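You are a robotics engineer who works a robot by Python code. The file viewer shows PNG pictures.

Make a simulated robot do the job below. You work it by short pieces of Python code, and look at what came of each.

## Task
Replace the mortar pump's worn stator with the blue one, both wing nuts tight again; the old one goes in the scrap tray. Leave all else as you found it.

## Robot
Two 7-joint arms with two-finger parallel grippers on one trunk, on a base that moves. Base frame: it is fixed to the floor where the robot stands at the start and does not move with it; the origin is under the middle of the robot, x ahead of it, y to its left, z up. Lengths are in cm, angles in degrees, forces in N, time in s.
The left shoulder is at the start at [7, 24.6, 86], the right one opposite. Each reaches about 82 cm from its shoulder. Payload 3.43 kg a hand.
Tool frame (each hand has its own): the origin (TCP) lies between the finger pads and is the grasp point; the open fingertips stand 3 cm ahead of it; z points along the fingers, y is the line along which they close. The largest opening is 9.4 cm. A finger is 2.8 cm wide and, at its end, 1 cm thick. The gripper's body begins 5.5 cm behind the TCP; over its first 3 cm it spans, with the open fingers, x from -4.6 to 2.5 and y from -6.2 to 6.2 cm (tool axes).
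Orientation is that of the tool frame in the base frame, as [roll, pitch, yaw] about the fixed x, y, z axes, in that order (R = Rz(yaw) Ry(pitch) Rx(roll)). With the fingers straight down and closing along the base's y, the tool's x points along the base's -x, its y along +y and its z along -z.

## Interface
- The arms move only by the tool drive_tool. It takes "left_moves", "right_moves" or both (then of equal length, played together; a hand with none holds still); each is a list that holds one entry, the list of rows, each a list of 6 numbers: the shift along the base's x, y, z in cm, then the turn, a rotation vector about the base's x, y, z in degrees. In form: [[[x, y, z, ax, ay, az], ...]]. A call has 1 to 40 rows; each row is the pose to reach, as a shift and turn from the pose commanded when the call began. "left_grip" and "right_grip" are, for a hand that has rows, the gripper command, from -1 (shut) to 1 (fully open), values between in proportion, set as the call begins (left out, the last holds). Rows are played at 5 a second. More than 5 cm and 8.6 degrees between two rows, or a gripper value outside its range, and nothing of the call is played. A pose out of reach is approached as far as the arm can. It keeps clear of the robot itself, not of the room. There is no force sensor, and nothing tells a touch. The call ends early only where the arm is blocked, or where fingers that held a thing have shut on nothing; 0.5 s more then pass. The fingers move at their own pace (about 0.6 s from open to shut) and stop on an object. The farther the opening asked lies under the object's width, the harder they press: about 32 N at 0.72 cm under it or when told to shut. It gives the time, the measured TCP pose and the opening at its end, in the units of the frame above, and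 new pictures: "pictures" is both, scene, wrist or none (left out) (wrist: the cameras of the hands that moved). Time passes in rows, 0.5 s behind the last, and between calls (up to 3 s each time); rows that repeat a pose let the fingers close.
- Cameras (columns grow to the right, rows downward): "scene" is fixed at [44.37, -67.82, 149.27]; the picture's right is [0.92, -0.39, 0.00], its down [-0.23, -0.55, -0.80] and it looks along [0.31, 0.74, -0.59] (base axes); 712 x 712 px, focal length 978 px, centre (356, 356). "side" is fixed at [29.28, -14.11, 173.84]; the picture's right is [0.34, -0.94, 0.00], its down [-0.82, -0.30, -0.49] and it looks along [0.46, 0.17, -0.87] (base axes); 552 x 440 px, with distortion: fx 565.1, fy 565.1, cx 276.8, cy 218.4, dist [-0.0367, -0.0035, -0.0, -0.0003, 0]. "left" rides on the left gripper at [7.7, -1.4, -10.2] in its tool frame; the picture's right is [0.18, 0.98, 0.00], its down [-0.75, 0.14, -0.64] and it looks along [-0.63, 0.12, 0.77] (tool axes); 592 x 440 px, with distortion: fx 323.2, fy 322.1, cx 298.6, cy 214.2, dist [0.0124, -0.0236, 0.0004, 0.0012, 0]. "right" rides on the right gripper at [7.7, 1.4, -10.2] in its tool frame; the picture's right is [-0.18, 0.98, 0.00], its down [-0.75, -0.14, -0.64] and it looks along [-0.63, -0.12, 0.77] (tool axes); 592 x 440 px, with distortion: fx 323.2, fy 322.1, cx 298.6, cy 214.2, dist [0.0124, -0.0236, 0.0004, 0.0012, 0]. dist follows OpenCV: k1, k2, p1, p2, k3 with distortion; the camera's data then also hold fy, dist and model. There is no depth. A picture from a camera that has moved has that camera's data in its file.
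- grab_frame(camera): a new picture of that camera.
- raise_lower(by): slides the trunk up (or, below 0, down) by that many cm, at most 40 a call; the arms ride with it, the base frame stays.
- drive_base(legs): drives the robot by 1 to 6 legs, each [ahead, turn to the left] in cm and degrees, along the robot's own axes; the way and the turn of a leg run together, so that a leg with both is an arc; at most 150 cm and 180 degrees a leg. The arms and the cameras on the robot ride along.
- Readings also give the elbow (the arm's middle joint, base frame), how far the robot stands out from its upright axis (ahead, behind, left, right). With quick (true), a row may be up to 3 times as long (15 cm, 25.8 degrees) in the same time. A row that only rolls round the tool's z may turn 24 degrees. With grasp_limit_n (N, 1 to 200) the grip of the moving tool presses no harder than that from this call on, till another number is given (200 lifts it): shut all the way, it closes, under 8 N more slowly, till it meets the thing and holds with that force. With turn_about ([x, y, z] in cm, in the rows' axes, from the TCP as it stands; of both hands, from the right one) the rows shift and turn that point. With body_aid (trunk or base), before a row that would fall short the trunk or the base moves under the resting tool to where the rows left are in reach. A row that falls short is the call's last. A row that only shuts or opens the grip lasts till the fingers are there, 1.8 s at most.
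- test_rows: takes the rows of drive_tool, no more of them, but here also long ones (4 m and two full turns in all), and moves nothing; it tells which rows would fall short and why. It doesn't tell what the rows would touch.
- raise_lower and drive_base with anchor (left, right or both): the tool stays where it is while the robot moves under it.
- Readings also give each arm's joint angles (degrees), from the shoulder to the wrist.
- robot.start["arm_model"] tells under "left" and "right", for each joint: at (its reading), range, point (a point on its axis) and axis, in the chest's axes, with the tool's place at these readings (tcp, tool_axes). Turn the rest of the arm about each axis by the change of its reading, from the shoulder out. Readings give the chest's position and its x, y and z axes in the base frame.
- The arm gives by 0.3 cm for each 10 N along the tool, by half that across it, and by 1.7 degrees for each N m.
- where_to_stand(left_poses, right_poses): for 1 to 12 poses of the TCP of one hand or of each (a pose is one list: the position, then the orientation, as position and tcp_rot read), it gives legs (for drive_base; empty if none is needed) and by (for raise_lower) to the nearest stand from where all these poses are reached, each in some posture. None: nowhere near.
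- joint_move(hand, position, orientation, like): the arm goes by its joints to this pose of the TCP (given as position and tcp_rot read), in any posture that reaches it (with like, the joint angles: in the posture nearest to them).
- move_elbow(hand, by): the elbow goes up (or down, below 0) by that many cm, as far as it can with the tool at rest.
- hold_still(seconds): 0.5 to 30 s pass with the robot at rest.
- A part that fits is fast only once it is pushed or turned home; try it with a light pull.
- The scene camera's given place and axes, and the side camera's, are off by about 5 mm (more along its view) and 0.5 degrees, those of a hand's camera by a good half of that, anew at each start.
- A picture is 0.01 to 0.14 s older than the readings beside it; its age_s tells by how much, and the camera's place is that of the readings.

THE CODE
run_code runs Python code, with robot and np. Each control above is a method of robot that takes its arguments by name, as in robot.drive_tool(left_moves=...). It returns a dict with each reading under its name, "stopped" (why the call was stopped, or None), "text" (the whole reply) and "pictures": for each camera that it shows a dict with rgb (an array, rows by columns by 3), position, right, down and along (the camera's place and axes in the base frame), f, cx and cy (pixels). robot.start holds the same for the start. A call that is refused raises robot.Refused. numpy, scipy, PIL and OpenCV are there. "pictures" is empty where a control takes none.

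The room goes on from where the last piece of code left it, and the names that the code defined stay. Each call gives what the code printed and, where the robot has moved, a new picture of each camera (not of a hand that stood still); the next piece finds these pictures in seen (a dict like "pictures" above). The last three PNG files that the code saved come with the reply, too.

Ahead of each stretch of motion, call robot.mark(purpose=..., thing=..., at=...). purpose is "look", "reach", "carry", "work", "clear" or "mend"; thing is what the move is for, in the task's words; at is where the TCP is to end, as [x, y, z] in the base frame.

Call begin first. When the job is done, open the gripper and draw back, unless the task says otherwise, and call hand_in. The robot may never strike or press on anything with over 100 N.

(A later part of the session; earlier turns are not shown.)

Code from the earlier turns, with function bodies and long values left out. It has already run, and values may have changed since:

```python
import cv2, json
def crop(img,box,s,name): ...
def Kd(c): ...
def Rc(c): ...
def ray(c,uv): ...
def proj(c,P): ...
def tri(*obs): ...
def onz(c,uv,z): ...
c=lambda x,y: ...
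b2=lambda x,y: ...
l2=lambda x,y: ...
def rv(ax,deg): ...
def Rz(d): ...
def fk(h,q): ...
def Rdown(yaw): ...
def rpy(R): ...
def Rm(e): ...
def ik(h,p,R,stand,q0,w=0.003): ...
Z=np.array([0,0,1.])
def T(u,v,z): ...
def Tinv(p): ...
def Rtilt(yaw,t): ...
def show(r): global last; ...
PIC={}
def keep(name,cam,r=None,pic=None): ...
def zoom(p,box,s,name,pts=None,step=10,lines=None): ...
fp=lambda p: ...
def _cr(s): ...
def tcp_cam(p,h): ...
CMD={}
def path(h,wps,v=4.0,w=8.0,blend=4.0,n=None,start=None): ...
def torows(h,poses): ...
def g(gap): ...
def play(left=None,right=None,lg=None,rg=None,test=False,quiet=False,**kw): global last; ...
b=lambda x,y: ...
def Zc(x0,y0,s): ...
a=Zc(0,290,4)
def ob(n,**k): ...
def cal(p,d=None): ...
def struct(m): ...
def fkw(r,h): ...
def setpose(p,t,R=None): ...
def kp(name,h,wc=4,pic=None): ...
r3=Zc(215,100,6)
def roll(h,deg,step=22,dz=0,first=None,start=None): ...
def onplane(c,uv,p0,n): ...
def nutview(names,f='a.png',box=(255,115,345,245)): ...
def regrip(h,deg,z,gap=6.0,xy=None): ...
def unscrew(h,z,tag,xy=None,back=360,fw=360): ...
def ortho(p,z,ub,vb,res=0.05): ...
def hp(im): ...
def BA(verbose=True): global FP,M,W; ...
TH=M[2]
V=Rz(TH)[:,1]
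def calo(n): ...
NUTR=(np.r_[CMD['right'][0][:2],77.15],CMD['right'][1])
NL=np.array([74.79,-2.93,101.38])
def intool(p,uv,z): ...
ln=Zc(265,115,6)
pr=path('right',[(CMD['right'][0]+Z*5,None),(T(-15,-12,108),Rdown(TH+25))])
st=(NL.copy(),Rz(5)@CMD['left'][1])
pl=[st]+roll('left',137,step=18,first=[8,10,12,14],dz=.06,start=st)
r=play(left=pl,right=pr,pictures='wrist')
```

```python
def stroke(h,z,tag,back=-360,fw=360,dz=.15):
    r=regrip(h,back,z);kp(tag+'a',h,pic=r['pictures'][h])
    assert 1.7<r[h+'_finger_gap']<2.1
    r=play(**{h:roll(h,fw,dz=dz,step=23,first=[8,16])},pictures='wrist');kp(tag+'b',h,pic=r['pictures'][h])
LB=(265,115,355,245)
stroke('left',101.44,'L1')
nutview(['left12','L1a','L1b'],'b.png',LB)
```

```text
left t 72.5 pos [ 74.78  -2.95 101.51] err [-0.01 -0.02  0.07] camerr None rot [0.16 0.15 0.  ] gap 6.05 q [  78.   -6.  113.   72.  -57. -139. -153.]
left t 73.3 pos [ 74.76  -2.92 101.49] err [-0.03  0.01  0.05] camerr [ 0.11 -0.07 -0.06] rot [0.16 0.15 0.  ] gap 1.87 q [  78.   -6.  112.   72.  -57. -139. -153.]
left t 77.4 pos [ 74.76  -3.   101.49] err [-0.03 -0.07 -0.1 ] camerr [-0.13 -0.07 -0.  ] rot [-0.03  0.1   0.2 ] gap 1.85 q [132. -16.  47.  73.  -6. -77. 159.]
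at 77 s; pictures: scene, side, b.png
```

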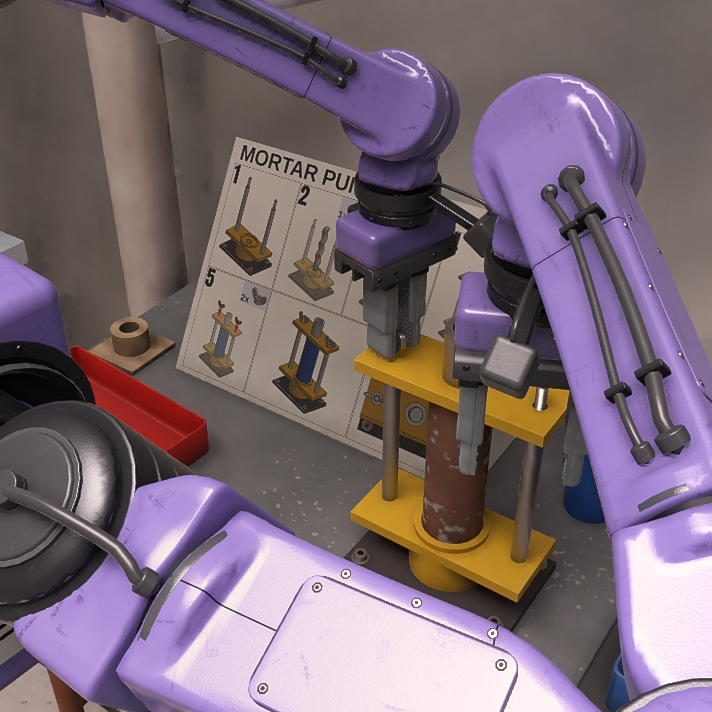

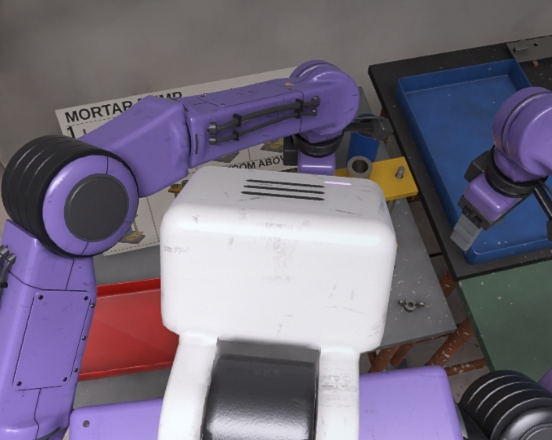

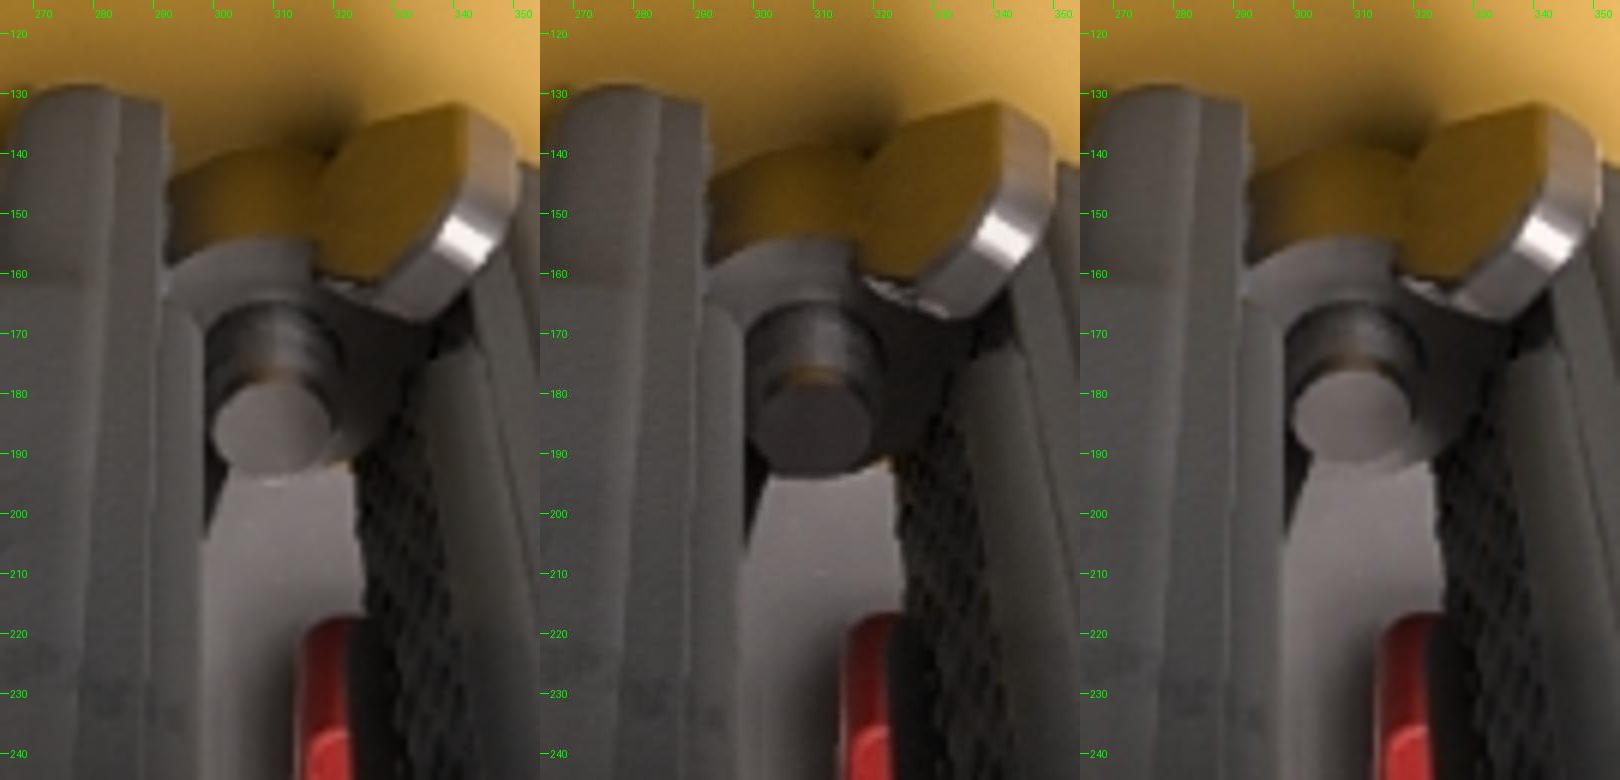

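```python
stroke('left',101.59,'L2');stroke('left',101.74,'L3')
unscrew('left',101.89,'L4')
nutview(['L3b','L4a','L4b'],'a.png',LB)
```

```text
left t 82.5 pos [ 74.6   -2.92 101.38] err [-0.19  0.01 -0.21] camerr None rot [0.07 0.13 0.  ] gap 6.03 q [  78.   -6.  113.   72.  -56. -139. -153.]
left t 83.3 pos [ 74.72  -2.94 101.54] err [-0.07 -0.01 -0.05] camerr [-0.05  0.   -0.04] rot [0.1  0.03 0.1 ] gap 1.88 q [  78.   -6.  113.   72.  -57. -139. -153.]
left t 87.4 pos [ 74.84  -2.9  101.73] err [ 0.05  0.03 -0.01] camerr [ 0.05 -0.08 -0.08] rot [ 0.03 -0.1  -0.1 ] gap 1.86 q [132. -17.  46.  73.  -5. -76. 158.]
left t 92.6 pos [ 74.67  -3.04 101.63] err [-0.12 -0.11 -0.11] camerr None rot [0.13 0.25 0.  ] gap 6.0 q [  78.   -7.  113.   72.  -56. -140. -152.]
left t 93.4 pos [ 74.89  -2.91 101.82] err [0.1  0.02 0.08] camerr [ 0.14 -0.12  0.  ] rot [ 0.26  0.18 -0.1 ] gap 1.82 q [  78.   -6.  113.   72.  -56. -140. -152.]
left t 97.6 pos [ 74.73  -2.99 102.01] err [-0.06 -0.06  0.12] camerr [-0.1  -0.12 -0.11] rot [-0.  0.  0.] gap 1.82 q [132. -16.  47.  72.  -6. -77. 159.]
left t 102.3 pos [ 74.74  -3.03 101.88] err [-0.05 -0.1  -0.01] camerr None rot [ 0.19  0.06 -0.2 ] gap 6.02 q [  78.   -6.  112.   72.  -56. -139. -153.]
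left t 103.1 pos [ 74.66  -2.88 101.78] err [-0.13  0.05 -0.11] camerr [ 0.03 -0.04 -0.12] rot [ 0.32 -0.01 -0.  ] gap 1.87 q [  78.   -6.  112.   72.  -56. -139. -153.]
left t 107.2 pos [ 74.79  -2.93 102.19] err [ 0.   0.  -0.1] camerr [-0.06 -0.03 -0.15] rot [0.13 0.25 0.2 ] gap 1.83 q [132. -16.  47.  72.  -5. -78. 159.]
at 107 s; pictures: scene, left, side, a.png
```

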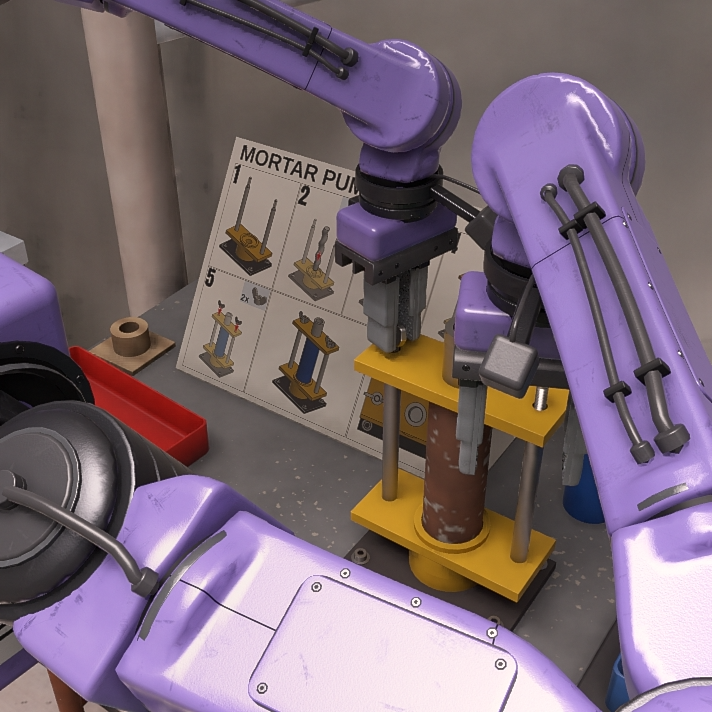

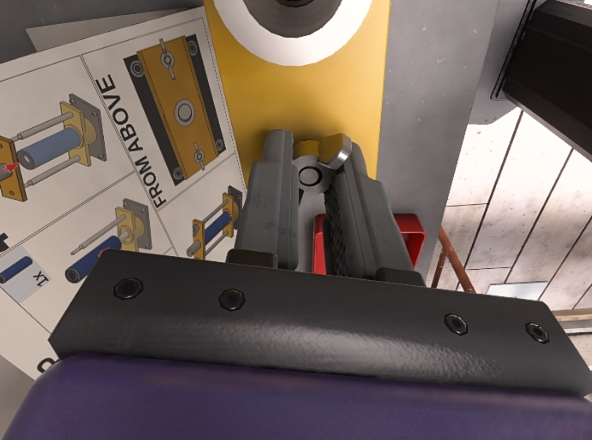

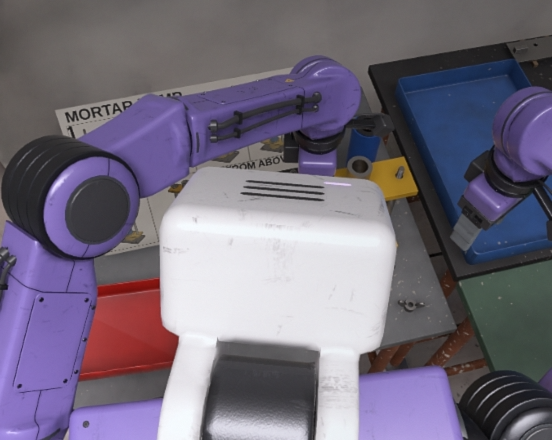

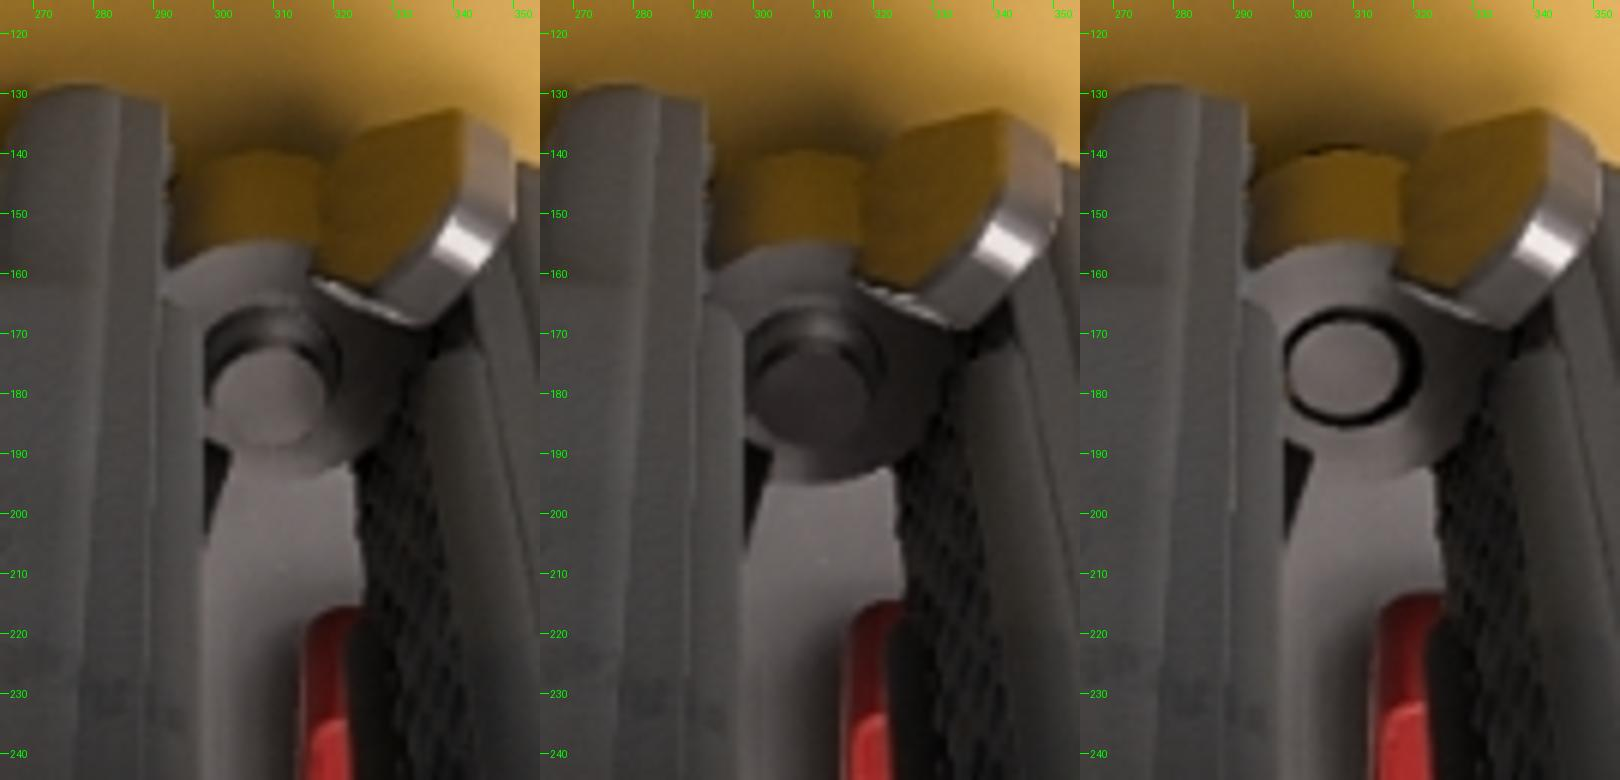

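```python
NUTL=CMD['left']
seq=[(T(0,0,108),Rdown(TH)),(T(0,0,102.3),Rdown(TH)),(T(0,0,108),Rdown(TH)),(T(-13.5,10,108),Rdown(TH)),(T(-13.5,10,80),Rdown(TH)),(T(-13.5,10,87),Rdown(TH)),
(T(-8,0,93),Rtilt(TH,55)),(T(-1,0,92),Rtilt(TH,55)),(T(-1,0,113),Rtilt(TH,55)),(T(-6,22,110),Rtilt(TH-30,30)),(T(-7,42,90),Rtilt(TH-80,-35)),(T(-7,42,78),Rtilt(TH-80,-35))]
Lp=[(T(0,7.2,108),NUTL[1]),(T(3,32,120),NUTL[1])]
for name,sq in(('A',seq),('B',seq[:9]+[(T(-6,22,110),Rtilt(TH+45,30)),(T(-7,46,90),Rtilt(TH+80,-35)),(T(-7,46,78),Rtilt(TH+80,-35))])):
    try: play(right=[CMD['right']]*2+sq,left=Lp,test=True)
    except robot.Refused as e: print(e)
s=cal(PIC['side0'])
for uv in[(715,226),(733,555),(182,632)]: print(Tinv(onz(s,b2(*uv),78.3)))
print(Tinv(tri((cal(PIC['scene0']),a(822,520)),(s,b2(715,226)),(cal(PIC['left0']),l2(600,186)))[0]),Tinv(tri((cal(PIC['scene0']),a(300,225)),(cal(PIC['left0']),l2(1068,42)))[0]),Tinv(tri((cal(PIC['scene0']),a(392,826)),(s,b2(733,555)))[0]))
print('floor corner',tri((cal(PIC['scene0']),a(319,338)),(s,b2(238,334)),(cal(PIC['left0']),l2(1022,18))))
```

```text
right hand would fall short: row 9, 10, 11 (row 9: joint 4 at its end (1 is at the shoulder); short by 7.0 cm and 30.0 degrees; another posture of the arm reaches the last pose; with body_aid the robot looks for a place from which the rows are in reach)
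right hand would fall short: row 9, 10, 11, 13, 14 (row 9: joint 4 at its end (1 is at the shoulder); short by 7.0 cm and 30.0 degrees; no clear posture reaches the last pose from here; with body_aid the robot looks for a place from which the rows are in reach)
[-0.36 31.44 78.3 ]
[-15.62  32.86  78.3 ]
[-13.79  56.06  78.3 ]
[-0.41 31.52 78.54] [ 1.72 54.99 78.11] [-15.53  32.86  78.16]
floor corner (array([50.12, 37.45, 74.28]), [0.08, 0.13, 0.17])
at 107 s; pictures: scene, side
```

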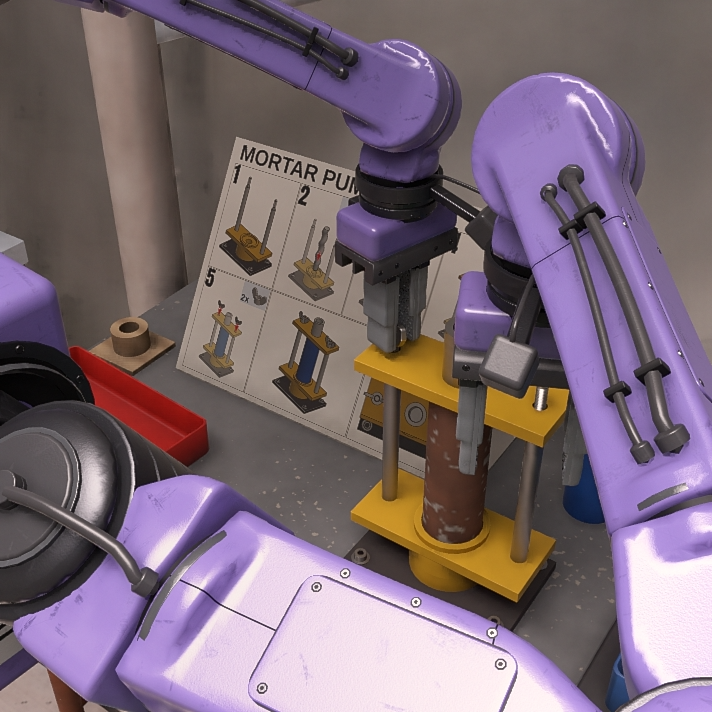

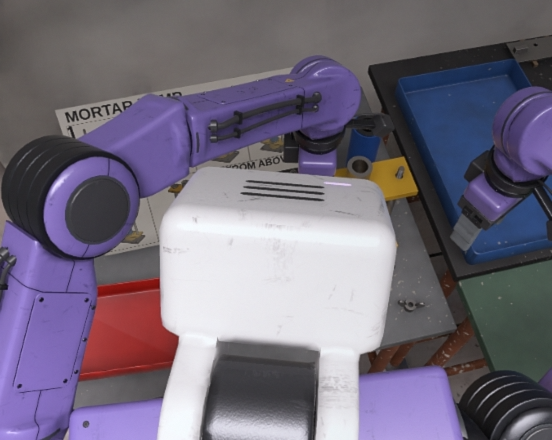

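```python
base=[(T(0,7.2,106),NUTL[1]),(T(-2,22,103),Rdown(TH+20)),(T(-2,22,77.2),Rdown(TH-20)),(T(-2,22,92),Rdown(TH-20))]
for tl in(55,70,85):
  for yw,nm in((TH-95,'A'),(TH+85,'B')):
    sq=base+[(T(-6,10,104),Rtilt(TH-20,tl)),(T(-8,3,93),Rtilt(TH-20,tl)),(T(-1,0,91),Rtilt(TH-20,tl)),(T(-1,0,113),Rtilt(TH-20,tl)),(T(-3,25,108),Rtilt((TH-20+yw)/2,tl-30)),(T(-7,44,92),Rtilt(yw,tl-90)),(T(-7,44,78),Rtilt(yw,tl-90))]
    print(tl,nm,end=' ')
    try: play(left=sq,right=[(T(0,-20,110),CMD['right'][1])],test=True)
    except robot.Refused as e: print(e)
```

```text
55 A every row is in reach
55 B every row is in reach
70 A every row is in reach
70 B every row is in reach
85 A every row is in reach
85 B every row is in reach
at 107 s; pictures: scene, side
```

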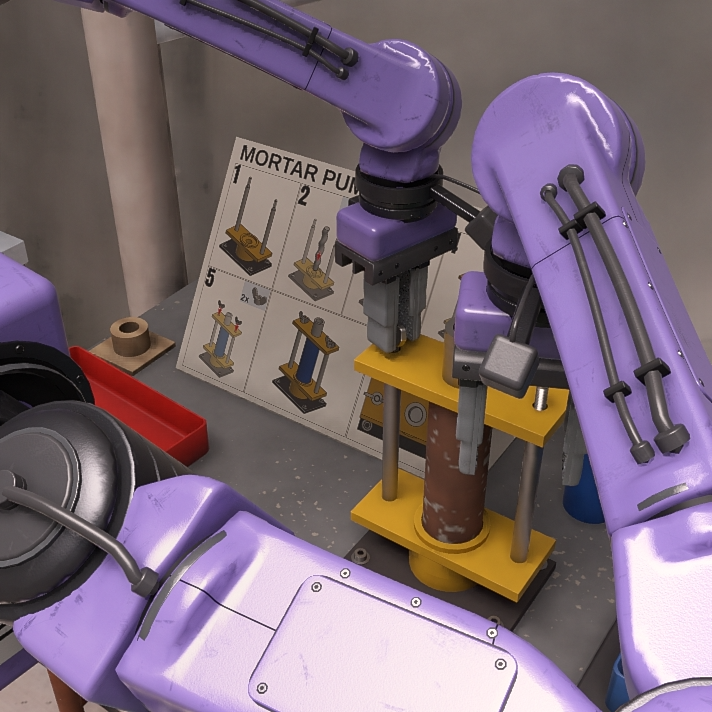

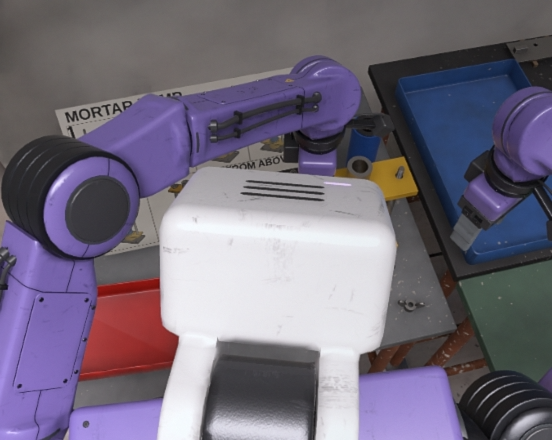

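```python
p=CMD['left'][0]
NUTLT=(T(-2,23,77.15),Rdown(TH+10))
pl=path('left',[(p+Z*2.0,None)],v=1.2,n=2)
pl+=path('left',[(p+Z*4.5+V*1,Rdown(100)),(T(-2,23,104),Rdown(70)),(T(-2,23,79),NUTLT[1])],start=pl[-1],blend=7)
pl+=[(NUTLT[0]+Z*.7,NUTLT[1]),NUTLT]
FL=(T(0,0,102),Rdown(TH))
pr=path('right',[(T(0,0,109.5),Rdown(TH)),(T(0,0,106),Rdown(TH))],v=3.5,blend=2)
pr+=path('right',[FL],v=2,start=pr[-1])
pr=[CMD['right']]*(len(pl)-len(pr))+pr
print(len(pl),[np.linalg.norm((x[0]-y[0])[:2]).round() for x,y in zip(pl,pr)])
t_=play(left=pl,right=pr,test=True)
if 'every row' in t_['text']:
    robot.mark(purpose='carry',thing='left wing nut',at=NUTLT[0].tolist())
    r=play(left=pl,right=pr,pictures='wrist')
    kp('right13','right',pic=r['pictures']['right']);kp('left13','left',pic=r['pictures']['left'])
    p=cal(PIC['right13']);circ=lambda c,r_,n=40:[np.array(c)+r_*np.array([np.cos(t),np.sin(t),0]) for t in np.linspace(0,2*np.pi,n)]
    zoom(p,(100,70,500,300),3.5,'a.png',proj(p,[W[k] for k in('studL','studR','c1','c2','c3','c4')]+circ(W['spout'],1.9)),20)
    nutview(['L4b','left13'],'b.png',LB)
```

```text
16 [np.float64(24.0), np.float64(24.0), np.float64(25.0), np.float64(27.0), np.float64(30.0), np.float64(32.0), np.float64(31.0), np.float64(30.0), np.float64(28.0), np.float64(26.0), np.float64(24.0), np.float64(23.0), np.float64(23.0), np.float64(23.0), np.float64(23.0), np.float64(23.0)]
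every row is in reach
left t 111.0 pos [64.63  9.21 77.11] err [ 0.04 -0.08 -0.04] camerr [-0.01 -0.02 -0.13] rot [ 0.28 -0.15  0.21] gap 1.83 q [106.   4.  38.  96. -62. -46. 105.]
right t 111.0 pos [ 78.72  -8.99 101.99] err [-0.   -0.03 -0.01] camerr [-0.1   0.15 -0.2 ] rot [-0.08 -0.05  0.11] gap 5.56 q [ 108.   49.   78.  108.  -45. -106.   84.]
at 111 s; pictures: scene, right, left, side, a.png, b.png
```

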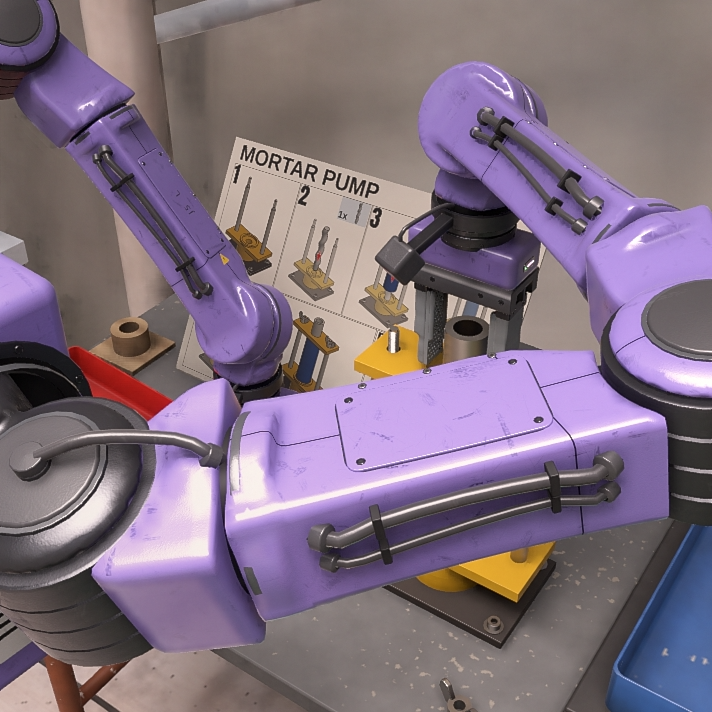

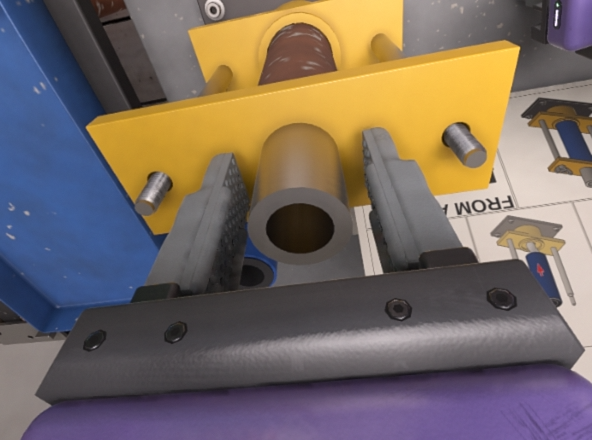

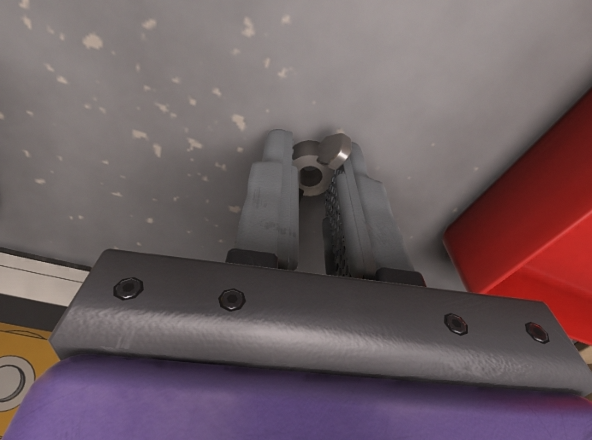

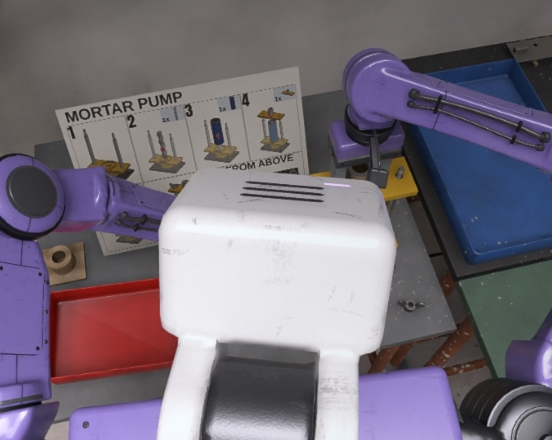

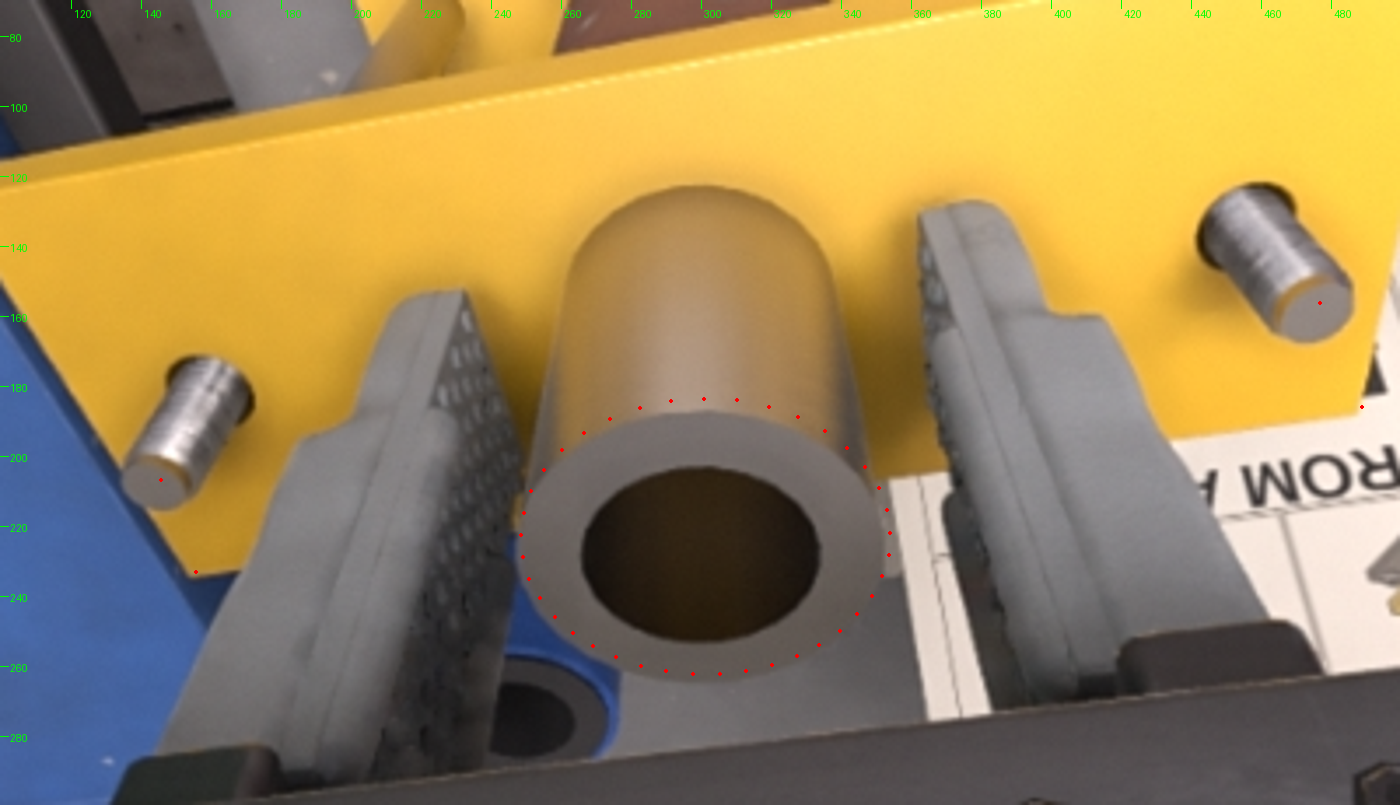

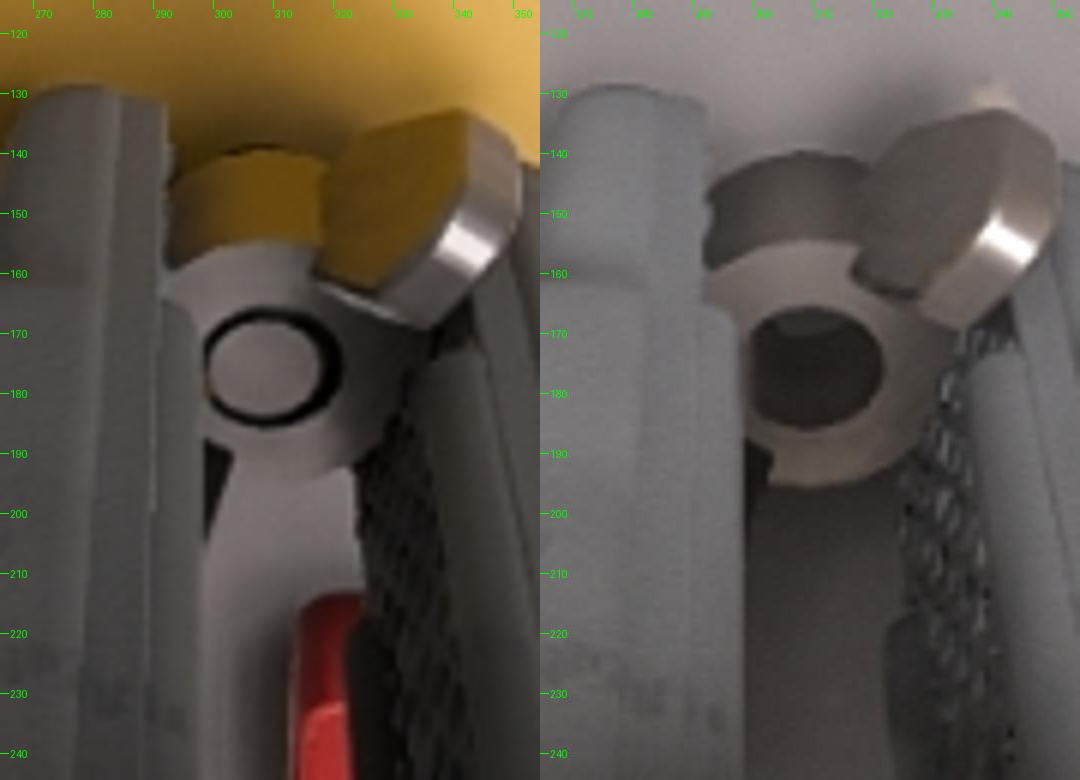

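```python
FL=(T(0.07,0,102),Rdown(TH))
robot.mark(purpose='reach',thing='top flange',at=FL[0].tolist())
r=play(left=[CMD['left']],right=[FL],lg=5.6,rg=0,pictures='wrist');kp('right14','right',pic=r['pictures']['right']);kp('left14','left',pic=r['pictures']['left'])
robot.mark(purpose='carry',thing='top flange',at=T(-13.5,5,79.2).tolist())
pr=[(FL[0]+Z*d,FL[1]) for d in(.4,1.1,2,3,4,5.2,6.5)]
pl=path('left',[(NUTLT[0]+Z*5,None),(T(-3,23,92),Rtilt(TH-3,20))],n=7)
r=play(left=pl,right=pr,pictures='wrist');kp('right15','right',pic=r['pictures']['right']);kp('left15','left',pic=r['pictures']['left'])
nutview(['left13','left14'],'b.png',LB)
```

```text
left t 112.2 pos [64.65  9.18 77.09] err [ 0.06 -0.11 -0.06] camerr [ 0.01 -0.05 -0.14] rot [ 0.28 -0.15  0.21] gap 5.57 q [106.   4.  38.  96. -62. -46. 105.]
right t 112.2 pos [ 78.62  -8.82 101.97] err [-0.16  0.1  -0.03] camerr [-0.1   0.04 -0.1 ] rot [-0.05  0.08  0.11] gap 3.77 q [ 108.   49.   78.  107.  -45. -106.   84.]
left t 115.0 pos [63.71  8.62 91.99] err [-0.03 -0.13 -0.01] camerr [-0.09 -0.06 -0.18] rot [ 0.05 -0.09  0.01] gap 5.57 q [136.   5.  41. 122. -76. -46. 119.]
right t 115.0 pos [ 78.64  -9.12 108.55] err [-0.14 -0.2   0.05] camerr [-0.18 -0.16  0.03] rot [-0.05  0.08  0.11] gap 3.77 q [ 115.   48.   80.  105.  -34. -115.   88.]
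at 115 s; pictures: scene, right, left, side, b.png
```

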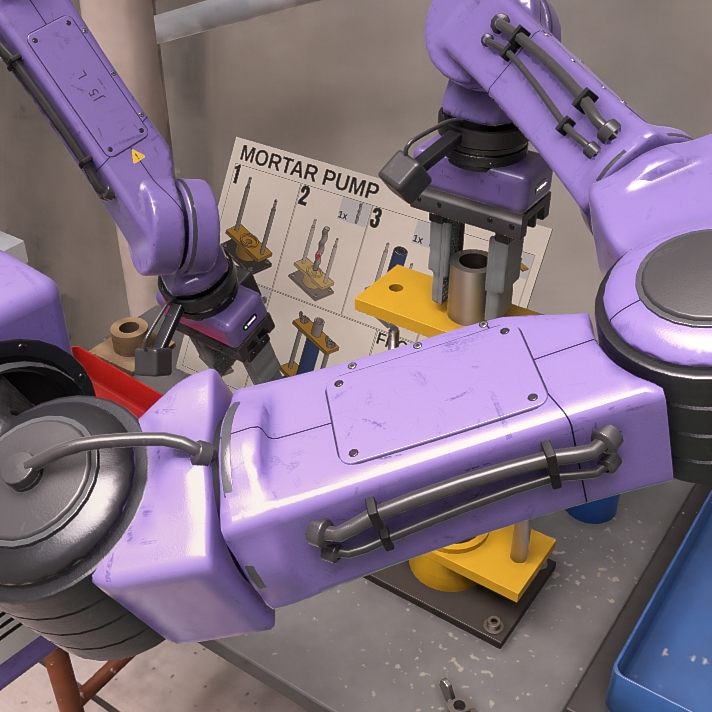

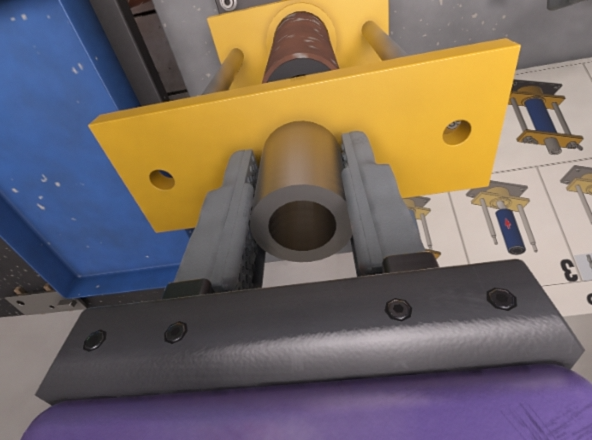

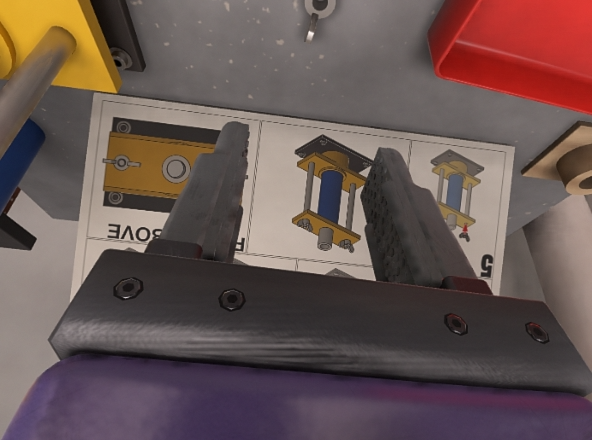

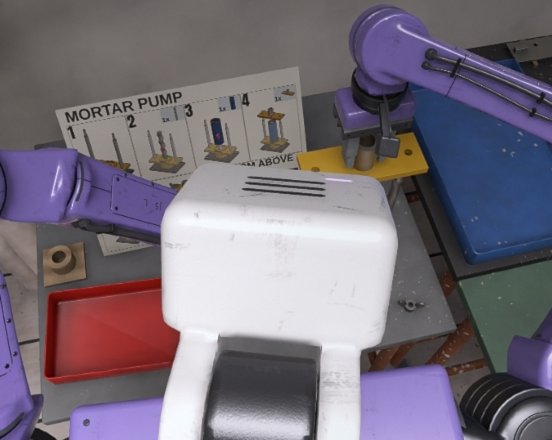

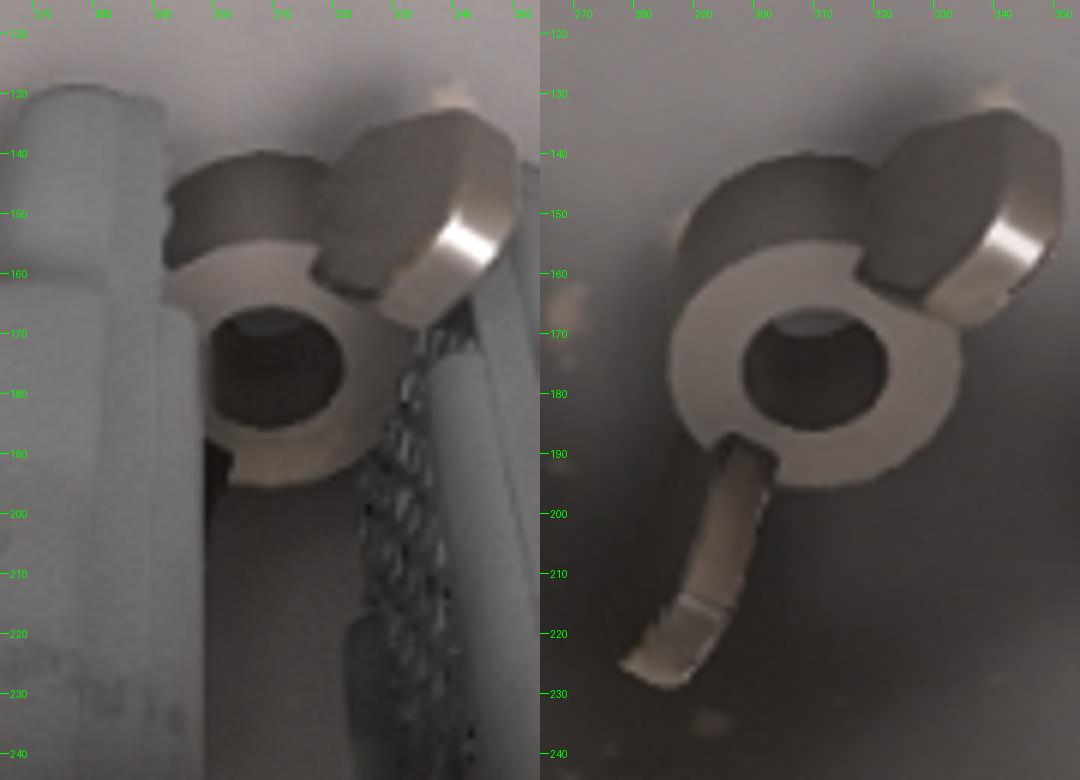

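```python
FLT=(T(-13.3,5,79.0),Rdown(TH))
pr=path('right',[(T(-13.3,5,108.5),None),(FLT[0]+Z*1.1,None)],blend=5)
pl=path('left',[(T(-4,23,98),Rtilt(TH-30,62))],n=len(pr))
t_=play(left=pl,right=pr,test=True)
if 'every row' in t_['text']:
    r=play(left=pl,right=pr,lg=7.6,pictures='wrist');kp('right16','right',pic=r['pictures']['right']);kp('left16','left',pic=r['pictures']['left'])
```

```text
left hand would fall short: row 12 (row 12: joint 4 at its end (1 is at the shoulder); short by 0.3 cm and 2.0 degrees; the last pose is in reach with the trunk moved by 5.0 cm; with body_aid the robot looks for a place from which the rows are in reach)
at 115 s; pictures: scene, side
```

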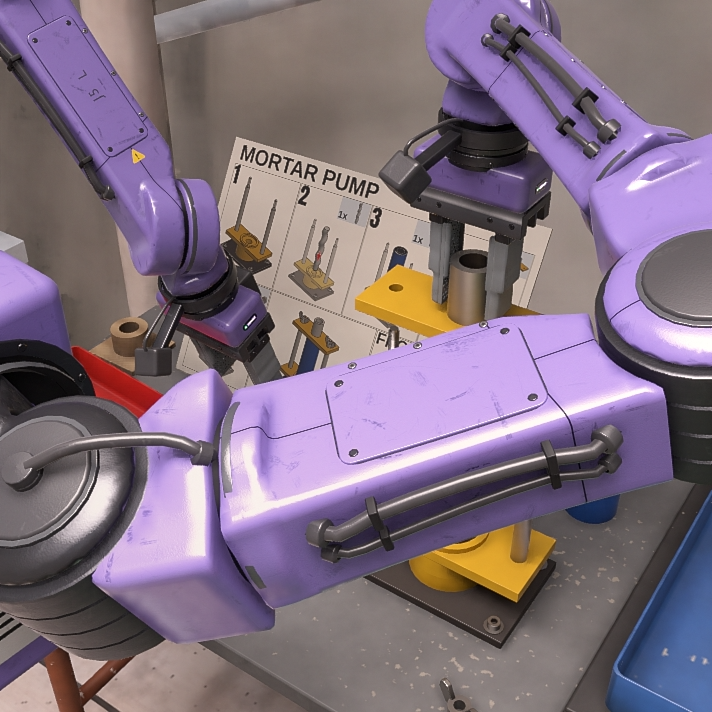

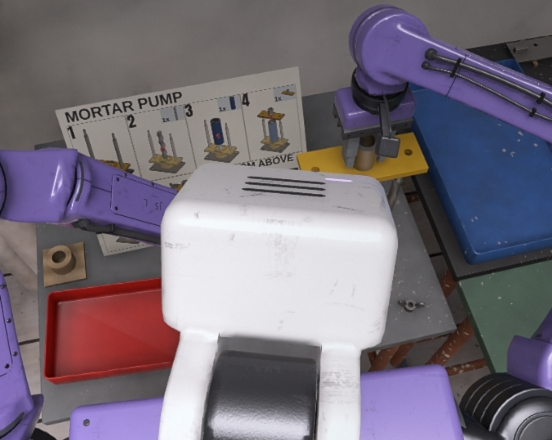

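```python
FLT=(T(-13.3,4.6,79.0),Rdown(TH))
pr=path('right',[(T(-13.3,2,108.5),None),(FLT[0]+Z*1.1,None)],blend=5)
t_=play(right=pr,test=True)
if 'every row' in t_['text']:
    r=play(right=pr,pictures='wrist');kp('right16','right',pic=r['pictures']['right'])
```

```text
every row is in reach
right t 118.5 pos [ 65.05 -12.19  80.04] err [-0.    0.11 -0.06] camerr [-0.11  0.12 -0.24] rot [-0.05  0.08  0.11] gap 3.77 q [ 85.  49.  63. 127. -89. -80.  99.]
at 118 s; pictures: scene, right, side
```

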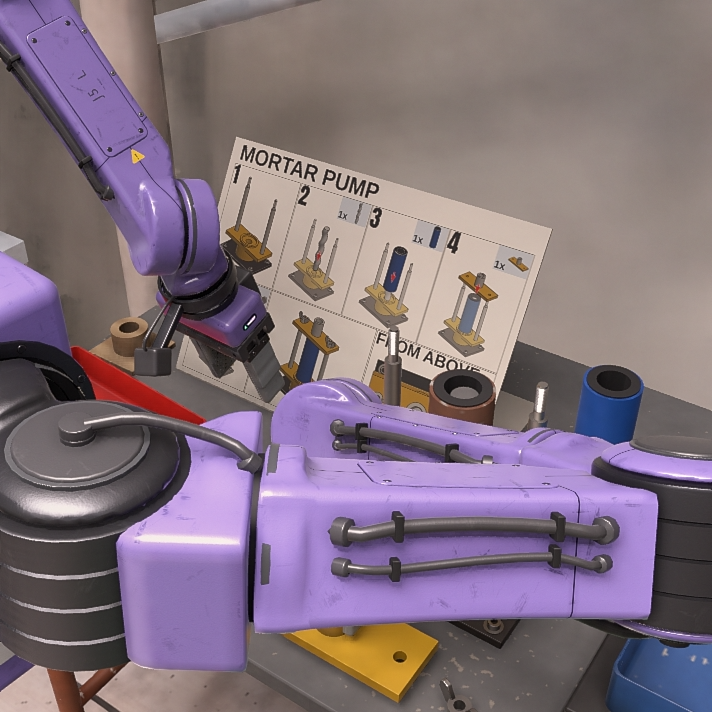

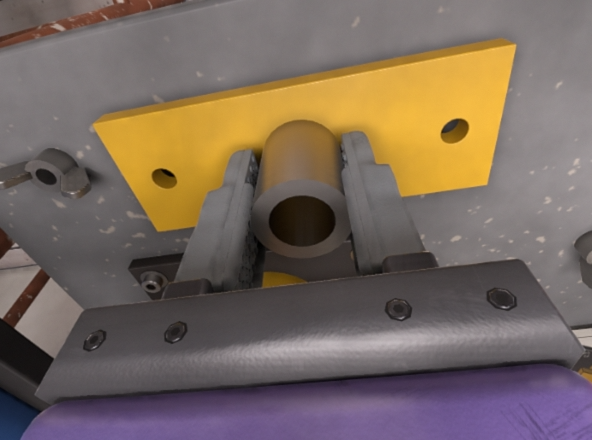

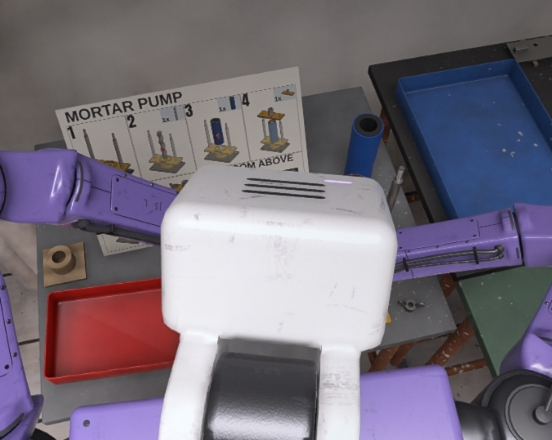

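```python
keep('scene16','scene')
def holes(p,guess):
    im=p['rgb'].astype(float);out=[]
    for u,v in guess:
        u=int(u);v=int(v);sub=im[v-22:v+23,u-22:u+23,0];m=(sub<0.78*np.percentile(sub,75)).astype(np.uint8)
        cs,_=cv2.findContours(m,cv2.RETR_EXTERNAL,cv2.CHAIN_APPROX_NONE);cc=min([x for x in cs if len(x)>30],key=lambda x:np.linalg.norm(x[:,0].mean(0)-22))
        mm=cv2.moments(cv2.convexHull(cc));out.append((u-22+mm['m10']/mm['m00'],v-22+mm['m01']/mm['m00']))
    return out
def flange_in_tool(p,guess=[(163,178),(456,131)]):
    hs=holes(p,guess);f=lambda z:np.linalg.norm(intool(p,hs[0],z)-intool(p,hs[1],z))
    z=4+(14.38-f(4))/(f(5)-f(4));A_,B_=intool(p,hs[0],z),intool(p,hs[1],z)
    return (A_+B_)/2,np.degrees(np.arctan2((B_-A_)[0],(B_-A_)[1]))
pp=dict(PIC['right16']);pp['rgb']=seen['right']['rgb']
for p in(PIC['right15'],PIC['right16'],pp): print(flange_in_tool(p))
zz=flange_in_tool(pp)[0][2]
FLT=(T(-13.3,4.6,73.9+1.2+zz-.1),Rdown(TH));print(FLT[0])
r=play(right=[(FLT[0]+Z*.3,FLT[1]),FLT],pictures='wrist');print(flange_in_tool(kp('right17','right',pic=r['pictures']['right'])))
zoom(PIC['scene16'],(370,310,570,440),6,'a.png')
```

```text
(array([0.03, 0.02, 3.92]), np.float64(-0.1555134204162711))
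(array([-0.05,  0.01,  4.16]), np.float64(0.07285298494381637))
(array([-0.05,  0.01,  4.16]), np.float64(0.07530562453633502))
[ 65.05 -12.3   79.16]
right t 119.3 pos [ 65.14 -12.33  79.29] err [ 0.09 -0.03  0.13] camerr [-0.03 -0.07  0.16] rot [-0.16  0.25  0.11] gap 3.79 q [ 83.  49.  63. 126. -91. -80.  99.]
(array([-0.01,  0.01,  4.19]), np.float64(0.03201052897179522))
at 119 s; pictures: scene, right, side, a.png
```

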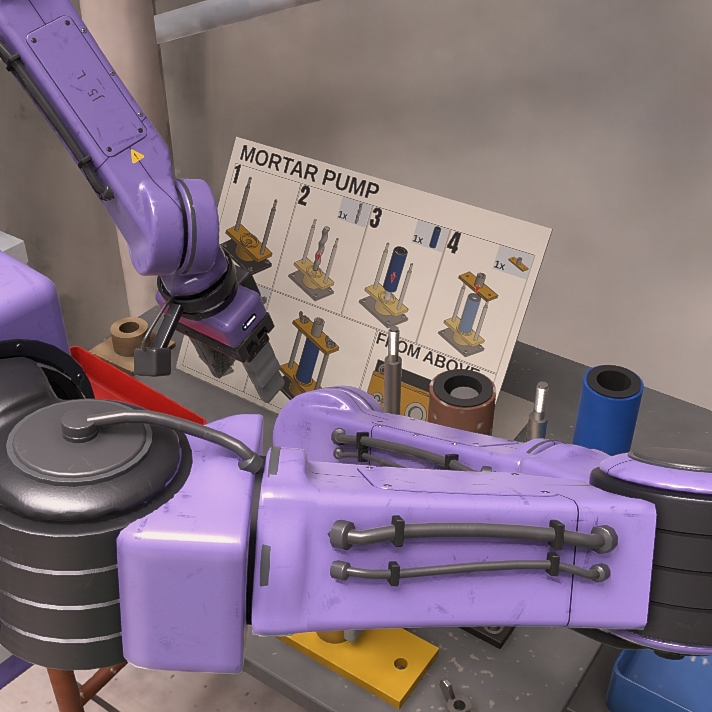

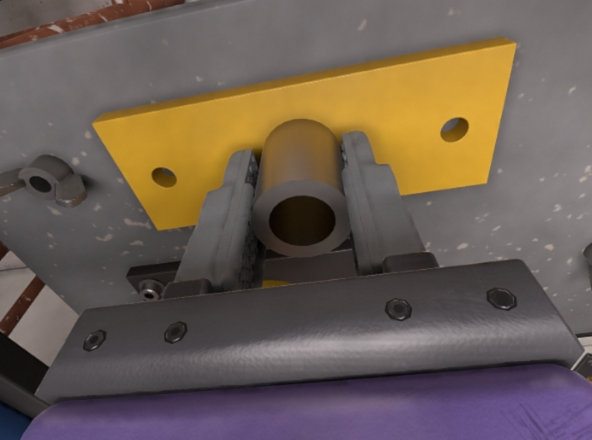

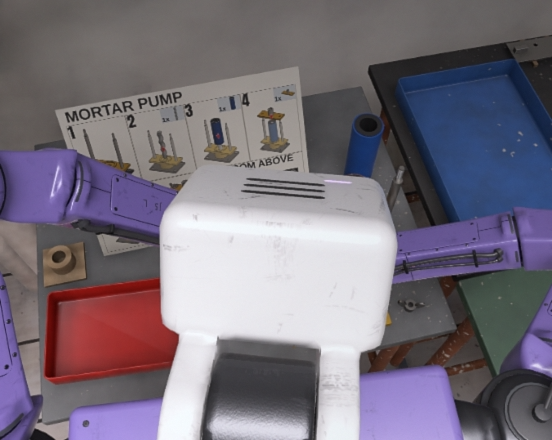

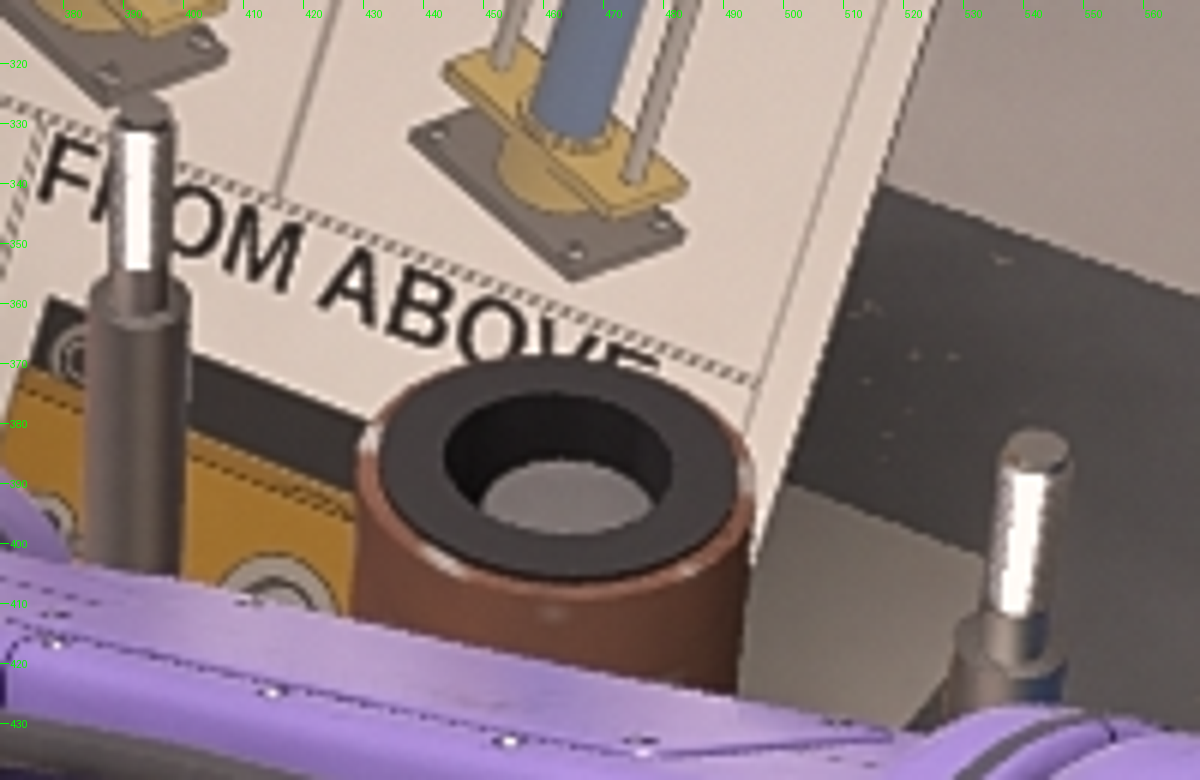

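```python
RO=Rtilt(TH-20,64);GO=T(0,0,88.6)-0.8*RO[:,2]
RW=(T(8,-23,104),Rdown(TH+55))
pr=[CMD['right']]+path('right',[(FLT[0]+Z*8,None),(T(-13,-12,102),Rdown(TH+25)),(T(-4,-21,105),Rdown(TH+42)),RW],blend=5)
pl=[CMD['left']]*7+path('left',[(T(-9.5,14,94),Rtilt(TH-12,45)),(GO-9*RO[:,2],RO),(GO-5*RO[:,2],RO)],v=3,blend=2)
print(len(pr),len(pl))
for x,y in zip(pl,pr): print(Tinv(x[0]),Tinv(y[0]))
t_=play(left=pl,right=pr,test=True)
if 'every row' in t_['text']:
    robot.mark(purpose='reach',thing='worn stator',at=GO.tolist())
    r=play(left=pl,right=pr,lg=7.6,rg=7.6,pictures='wrist');kp('right18','right',pic=r['pictures']['right']);kp('left18','left',pic=r['pictures']['left'])
    p=cal(PIC['left18']);zoom(p,(100,0,500,300),3,'a.png',proj(p,circ(T(0,0,96.88),2.85)+circ(T(0,0,88.6),2.85)+circ(T(0,7.2,88.6),.75,10)+circ(T(0,-7.2,88.6),.75,10)),20)
```

```text
16 17
[-3. 23. 92.] [-13.3    4.6   79.16]
[-3. 23. 92.] [-13.3    4.6   81.15]
[-3. 23. 92.] [-13.3    4.42  85.04]
[-3. 23. 92.] [-13.27   2.97  88.35]
[-3. 23. 92.] [-13.22   0.21  91.09]
[-3. 23. 92.] [-13.17  -2.75  93.73]
[-3. 23. 92.] [-13.11  -5.71  96.37]
[-3.84 21.83 92.26] [-13.05  -8.66  99.01]
[-5.53 19.49 92.78] [-12.33 -11.56 101.22]
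[-7.22 17.15 93.3 ] [-10.54 -14.37 102.74]
[-8.83 14.79 93.79] [ -7.89 -17.11 103.7 ]
[-9.29 12.11 93.81] [ -4.99 -19.55 104.44]
[-8.97  9.21 93.52] [ -1.64 -21.18 104.7 ]
[-8.64  6.31 93.23] [  2.15 -22.02 104.49]
[-8.09  3.63 92.83] [  6.05 -22.67 104.16]
[-6.14  2.23 91.79] [  8. -23. 104.]
every row is in reach
left t 125.0 pos [ 73.51 -10.12  91.16] err [-0.13 -0.    0.02] camerr [-0.13  0.11 -0.05] rot [ 0.13 -0.38  0.1 ] gap 7.65 q [  79.   -7.   70.   99. -134. -108.  142.]
right t 125.0 pos [ 97.85 -23.94 104.31] err [-0.05  0.02  0.31] camerr [ 0.   -0.1  -0.02] rot [ 0.2   0.09 -0.09] gap 7.61 q [ 103.   55.   82.   71.  -44. -117.   -6.]
at 125 s; pictures: scene, right, left, side, a.png
```

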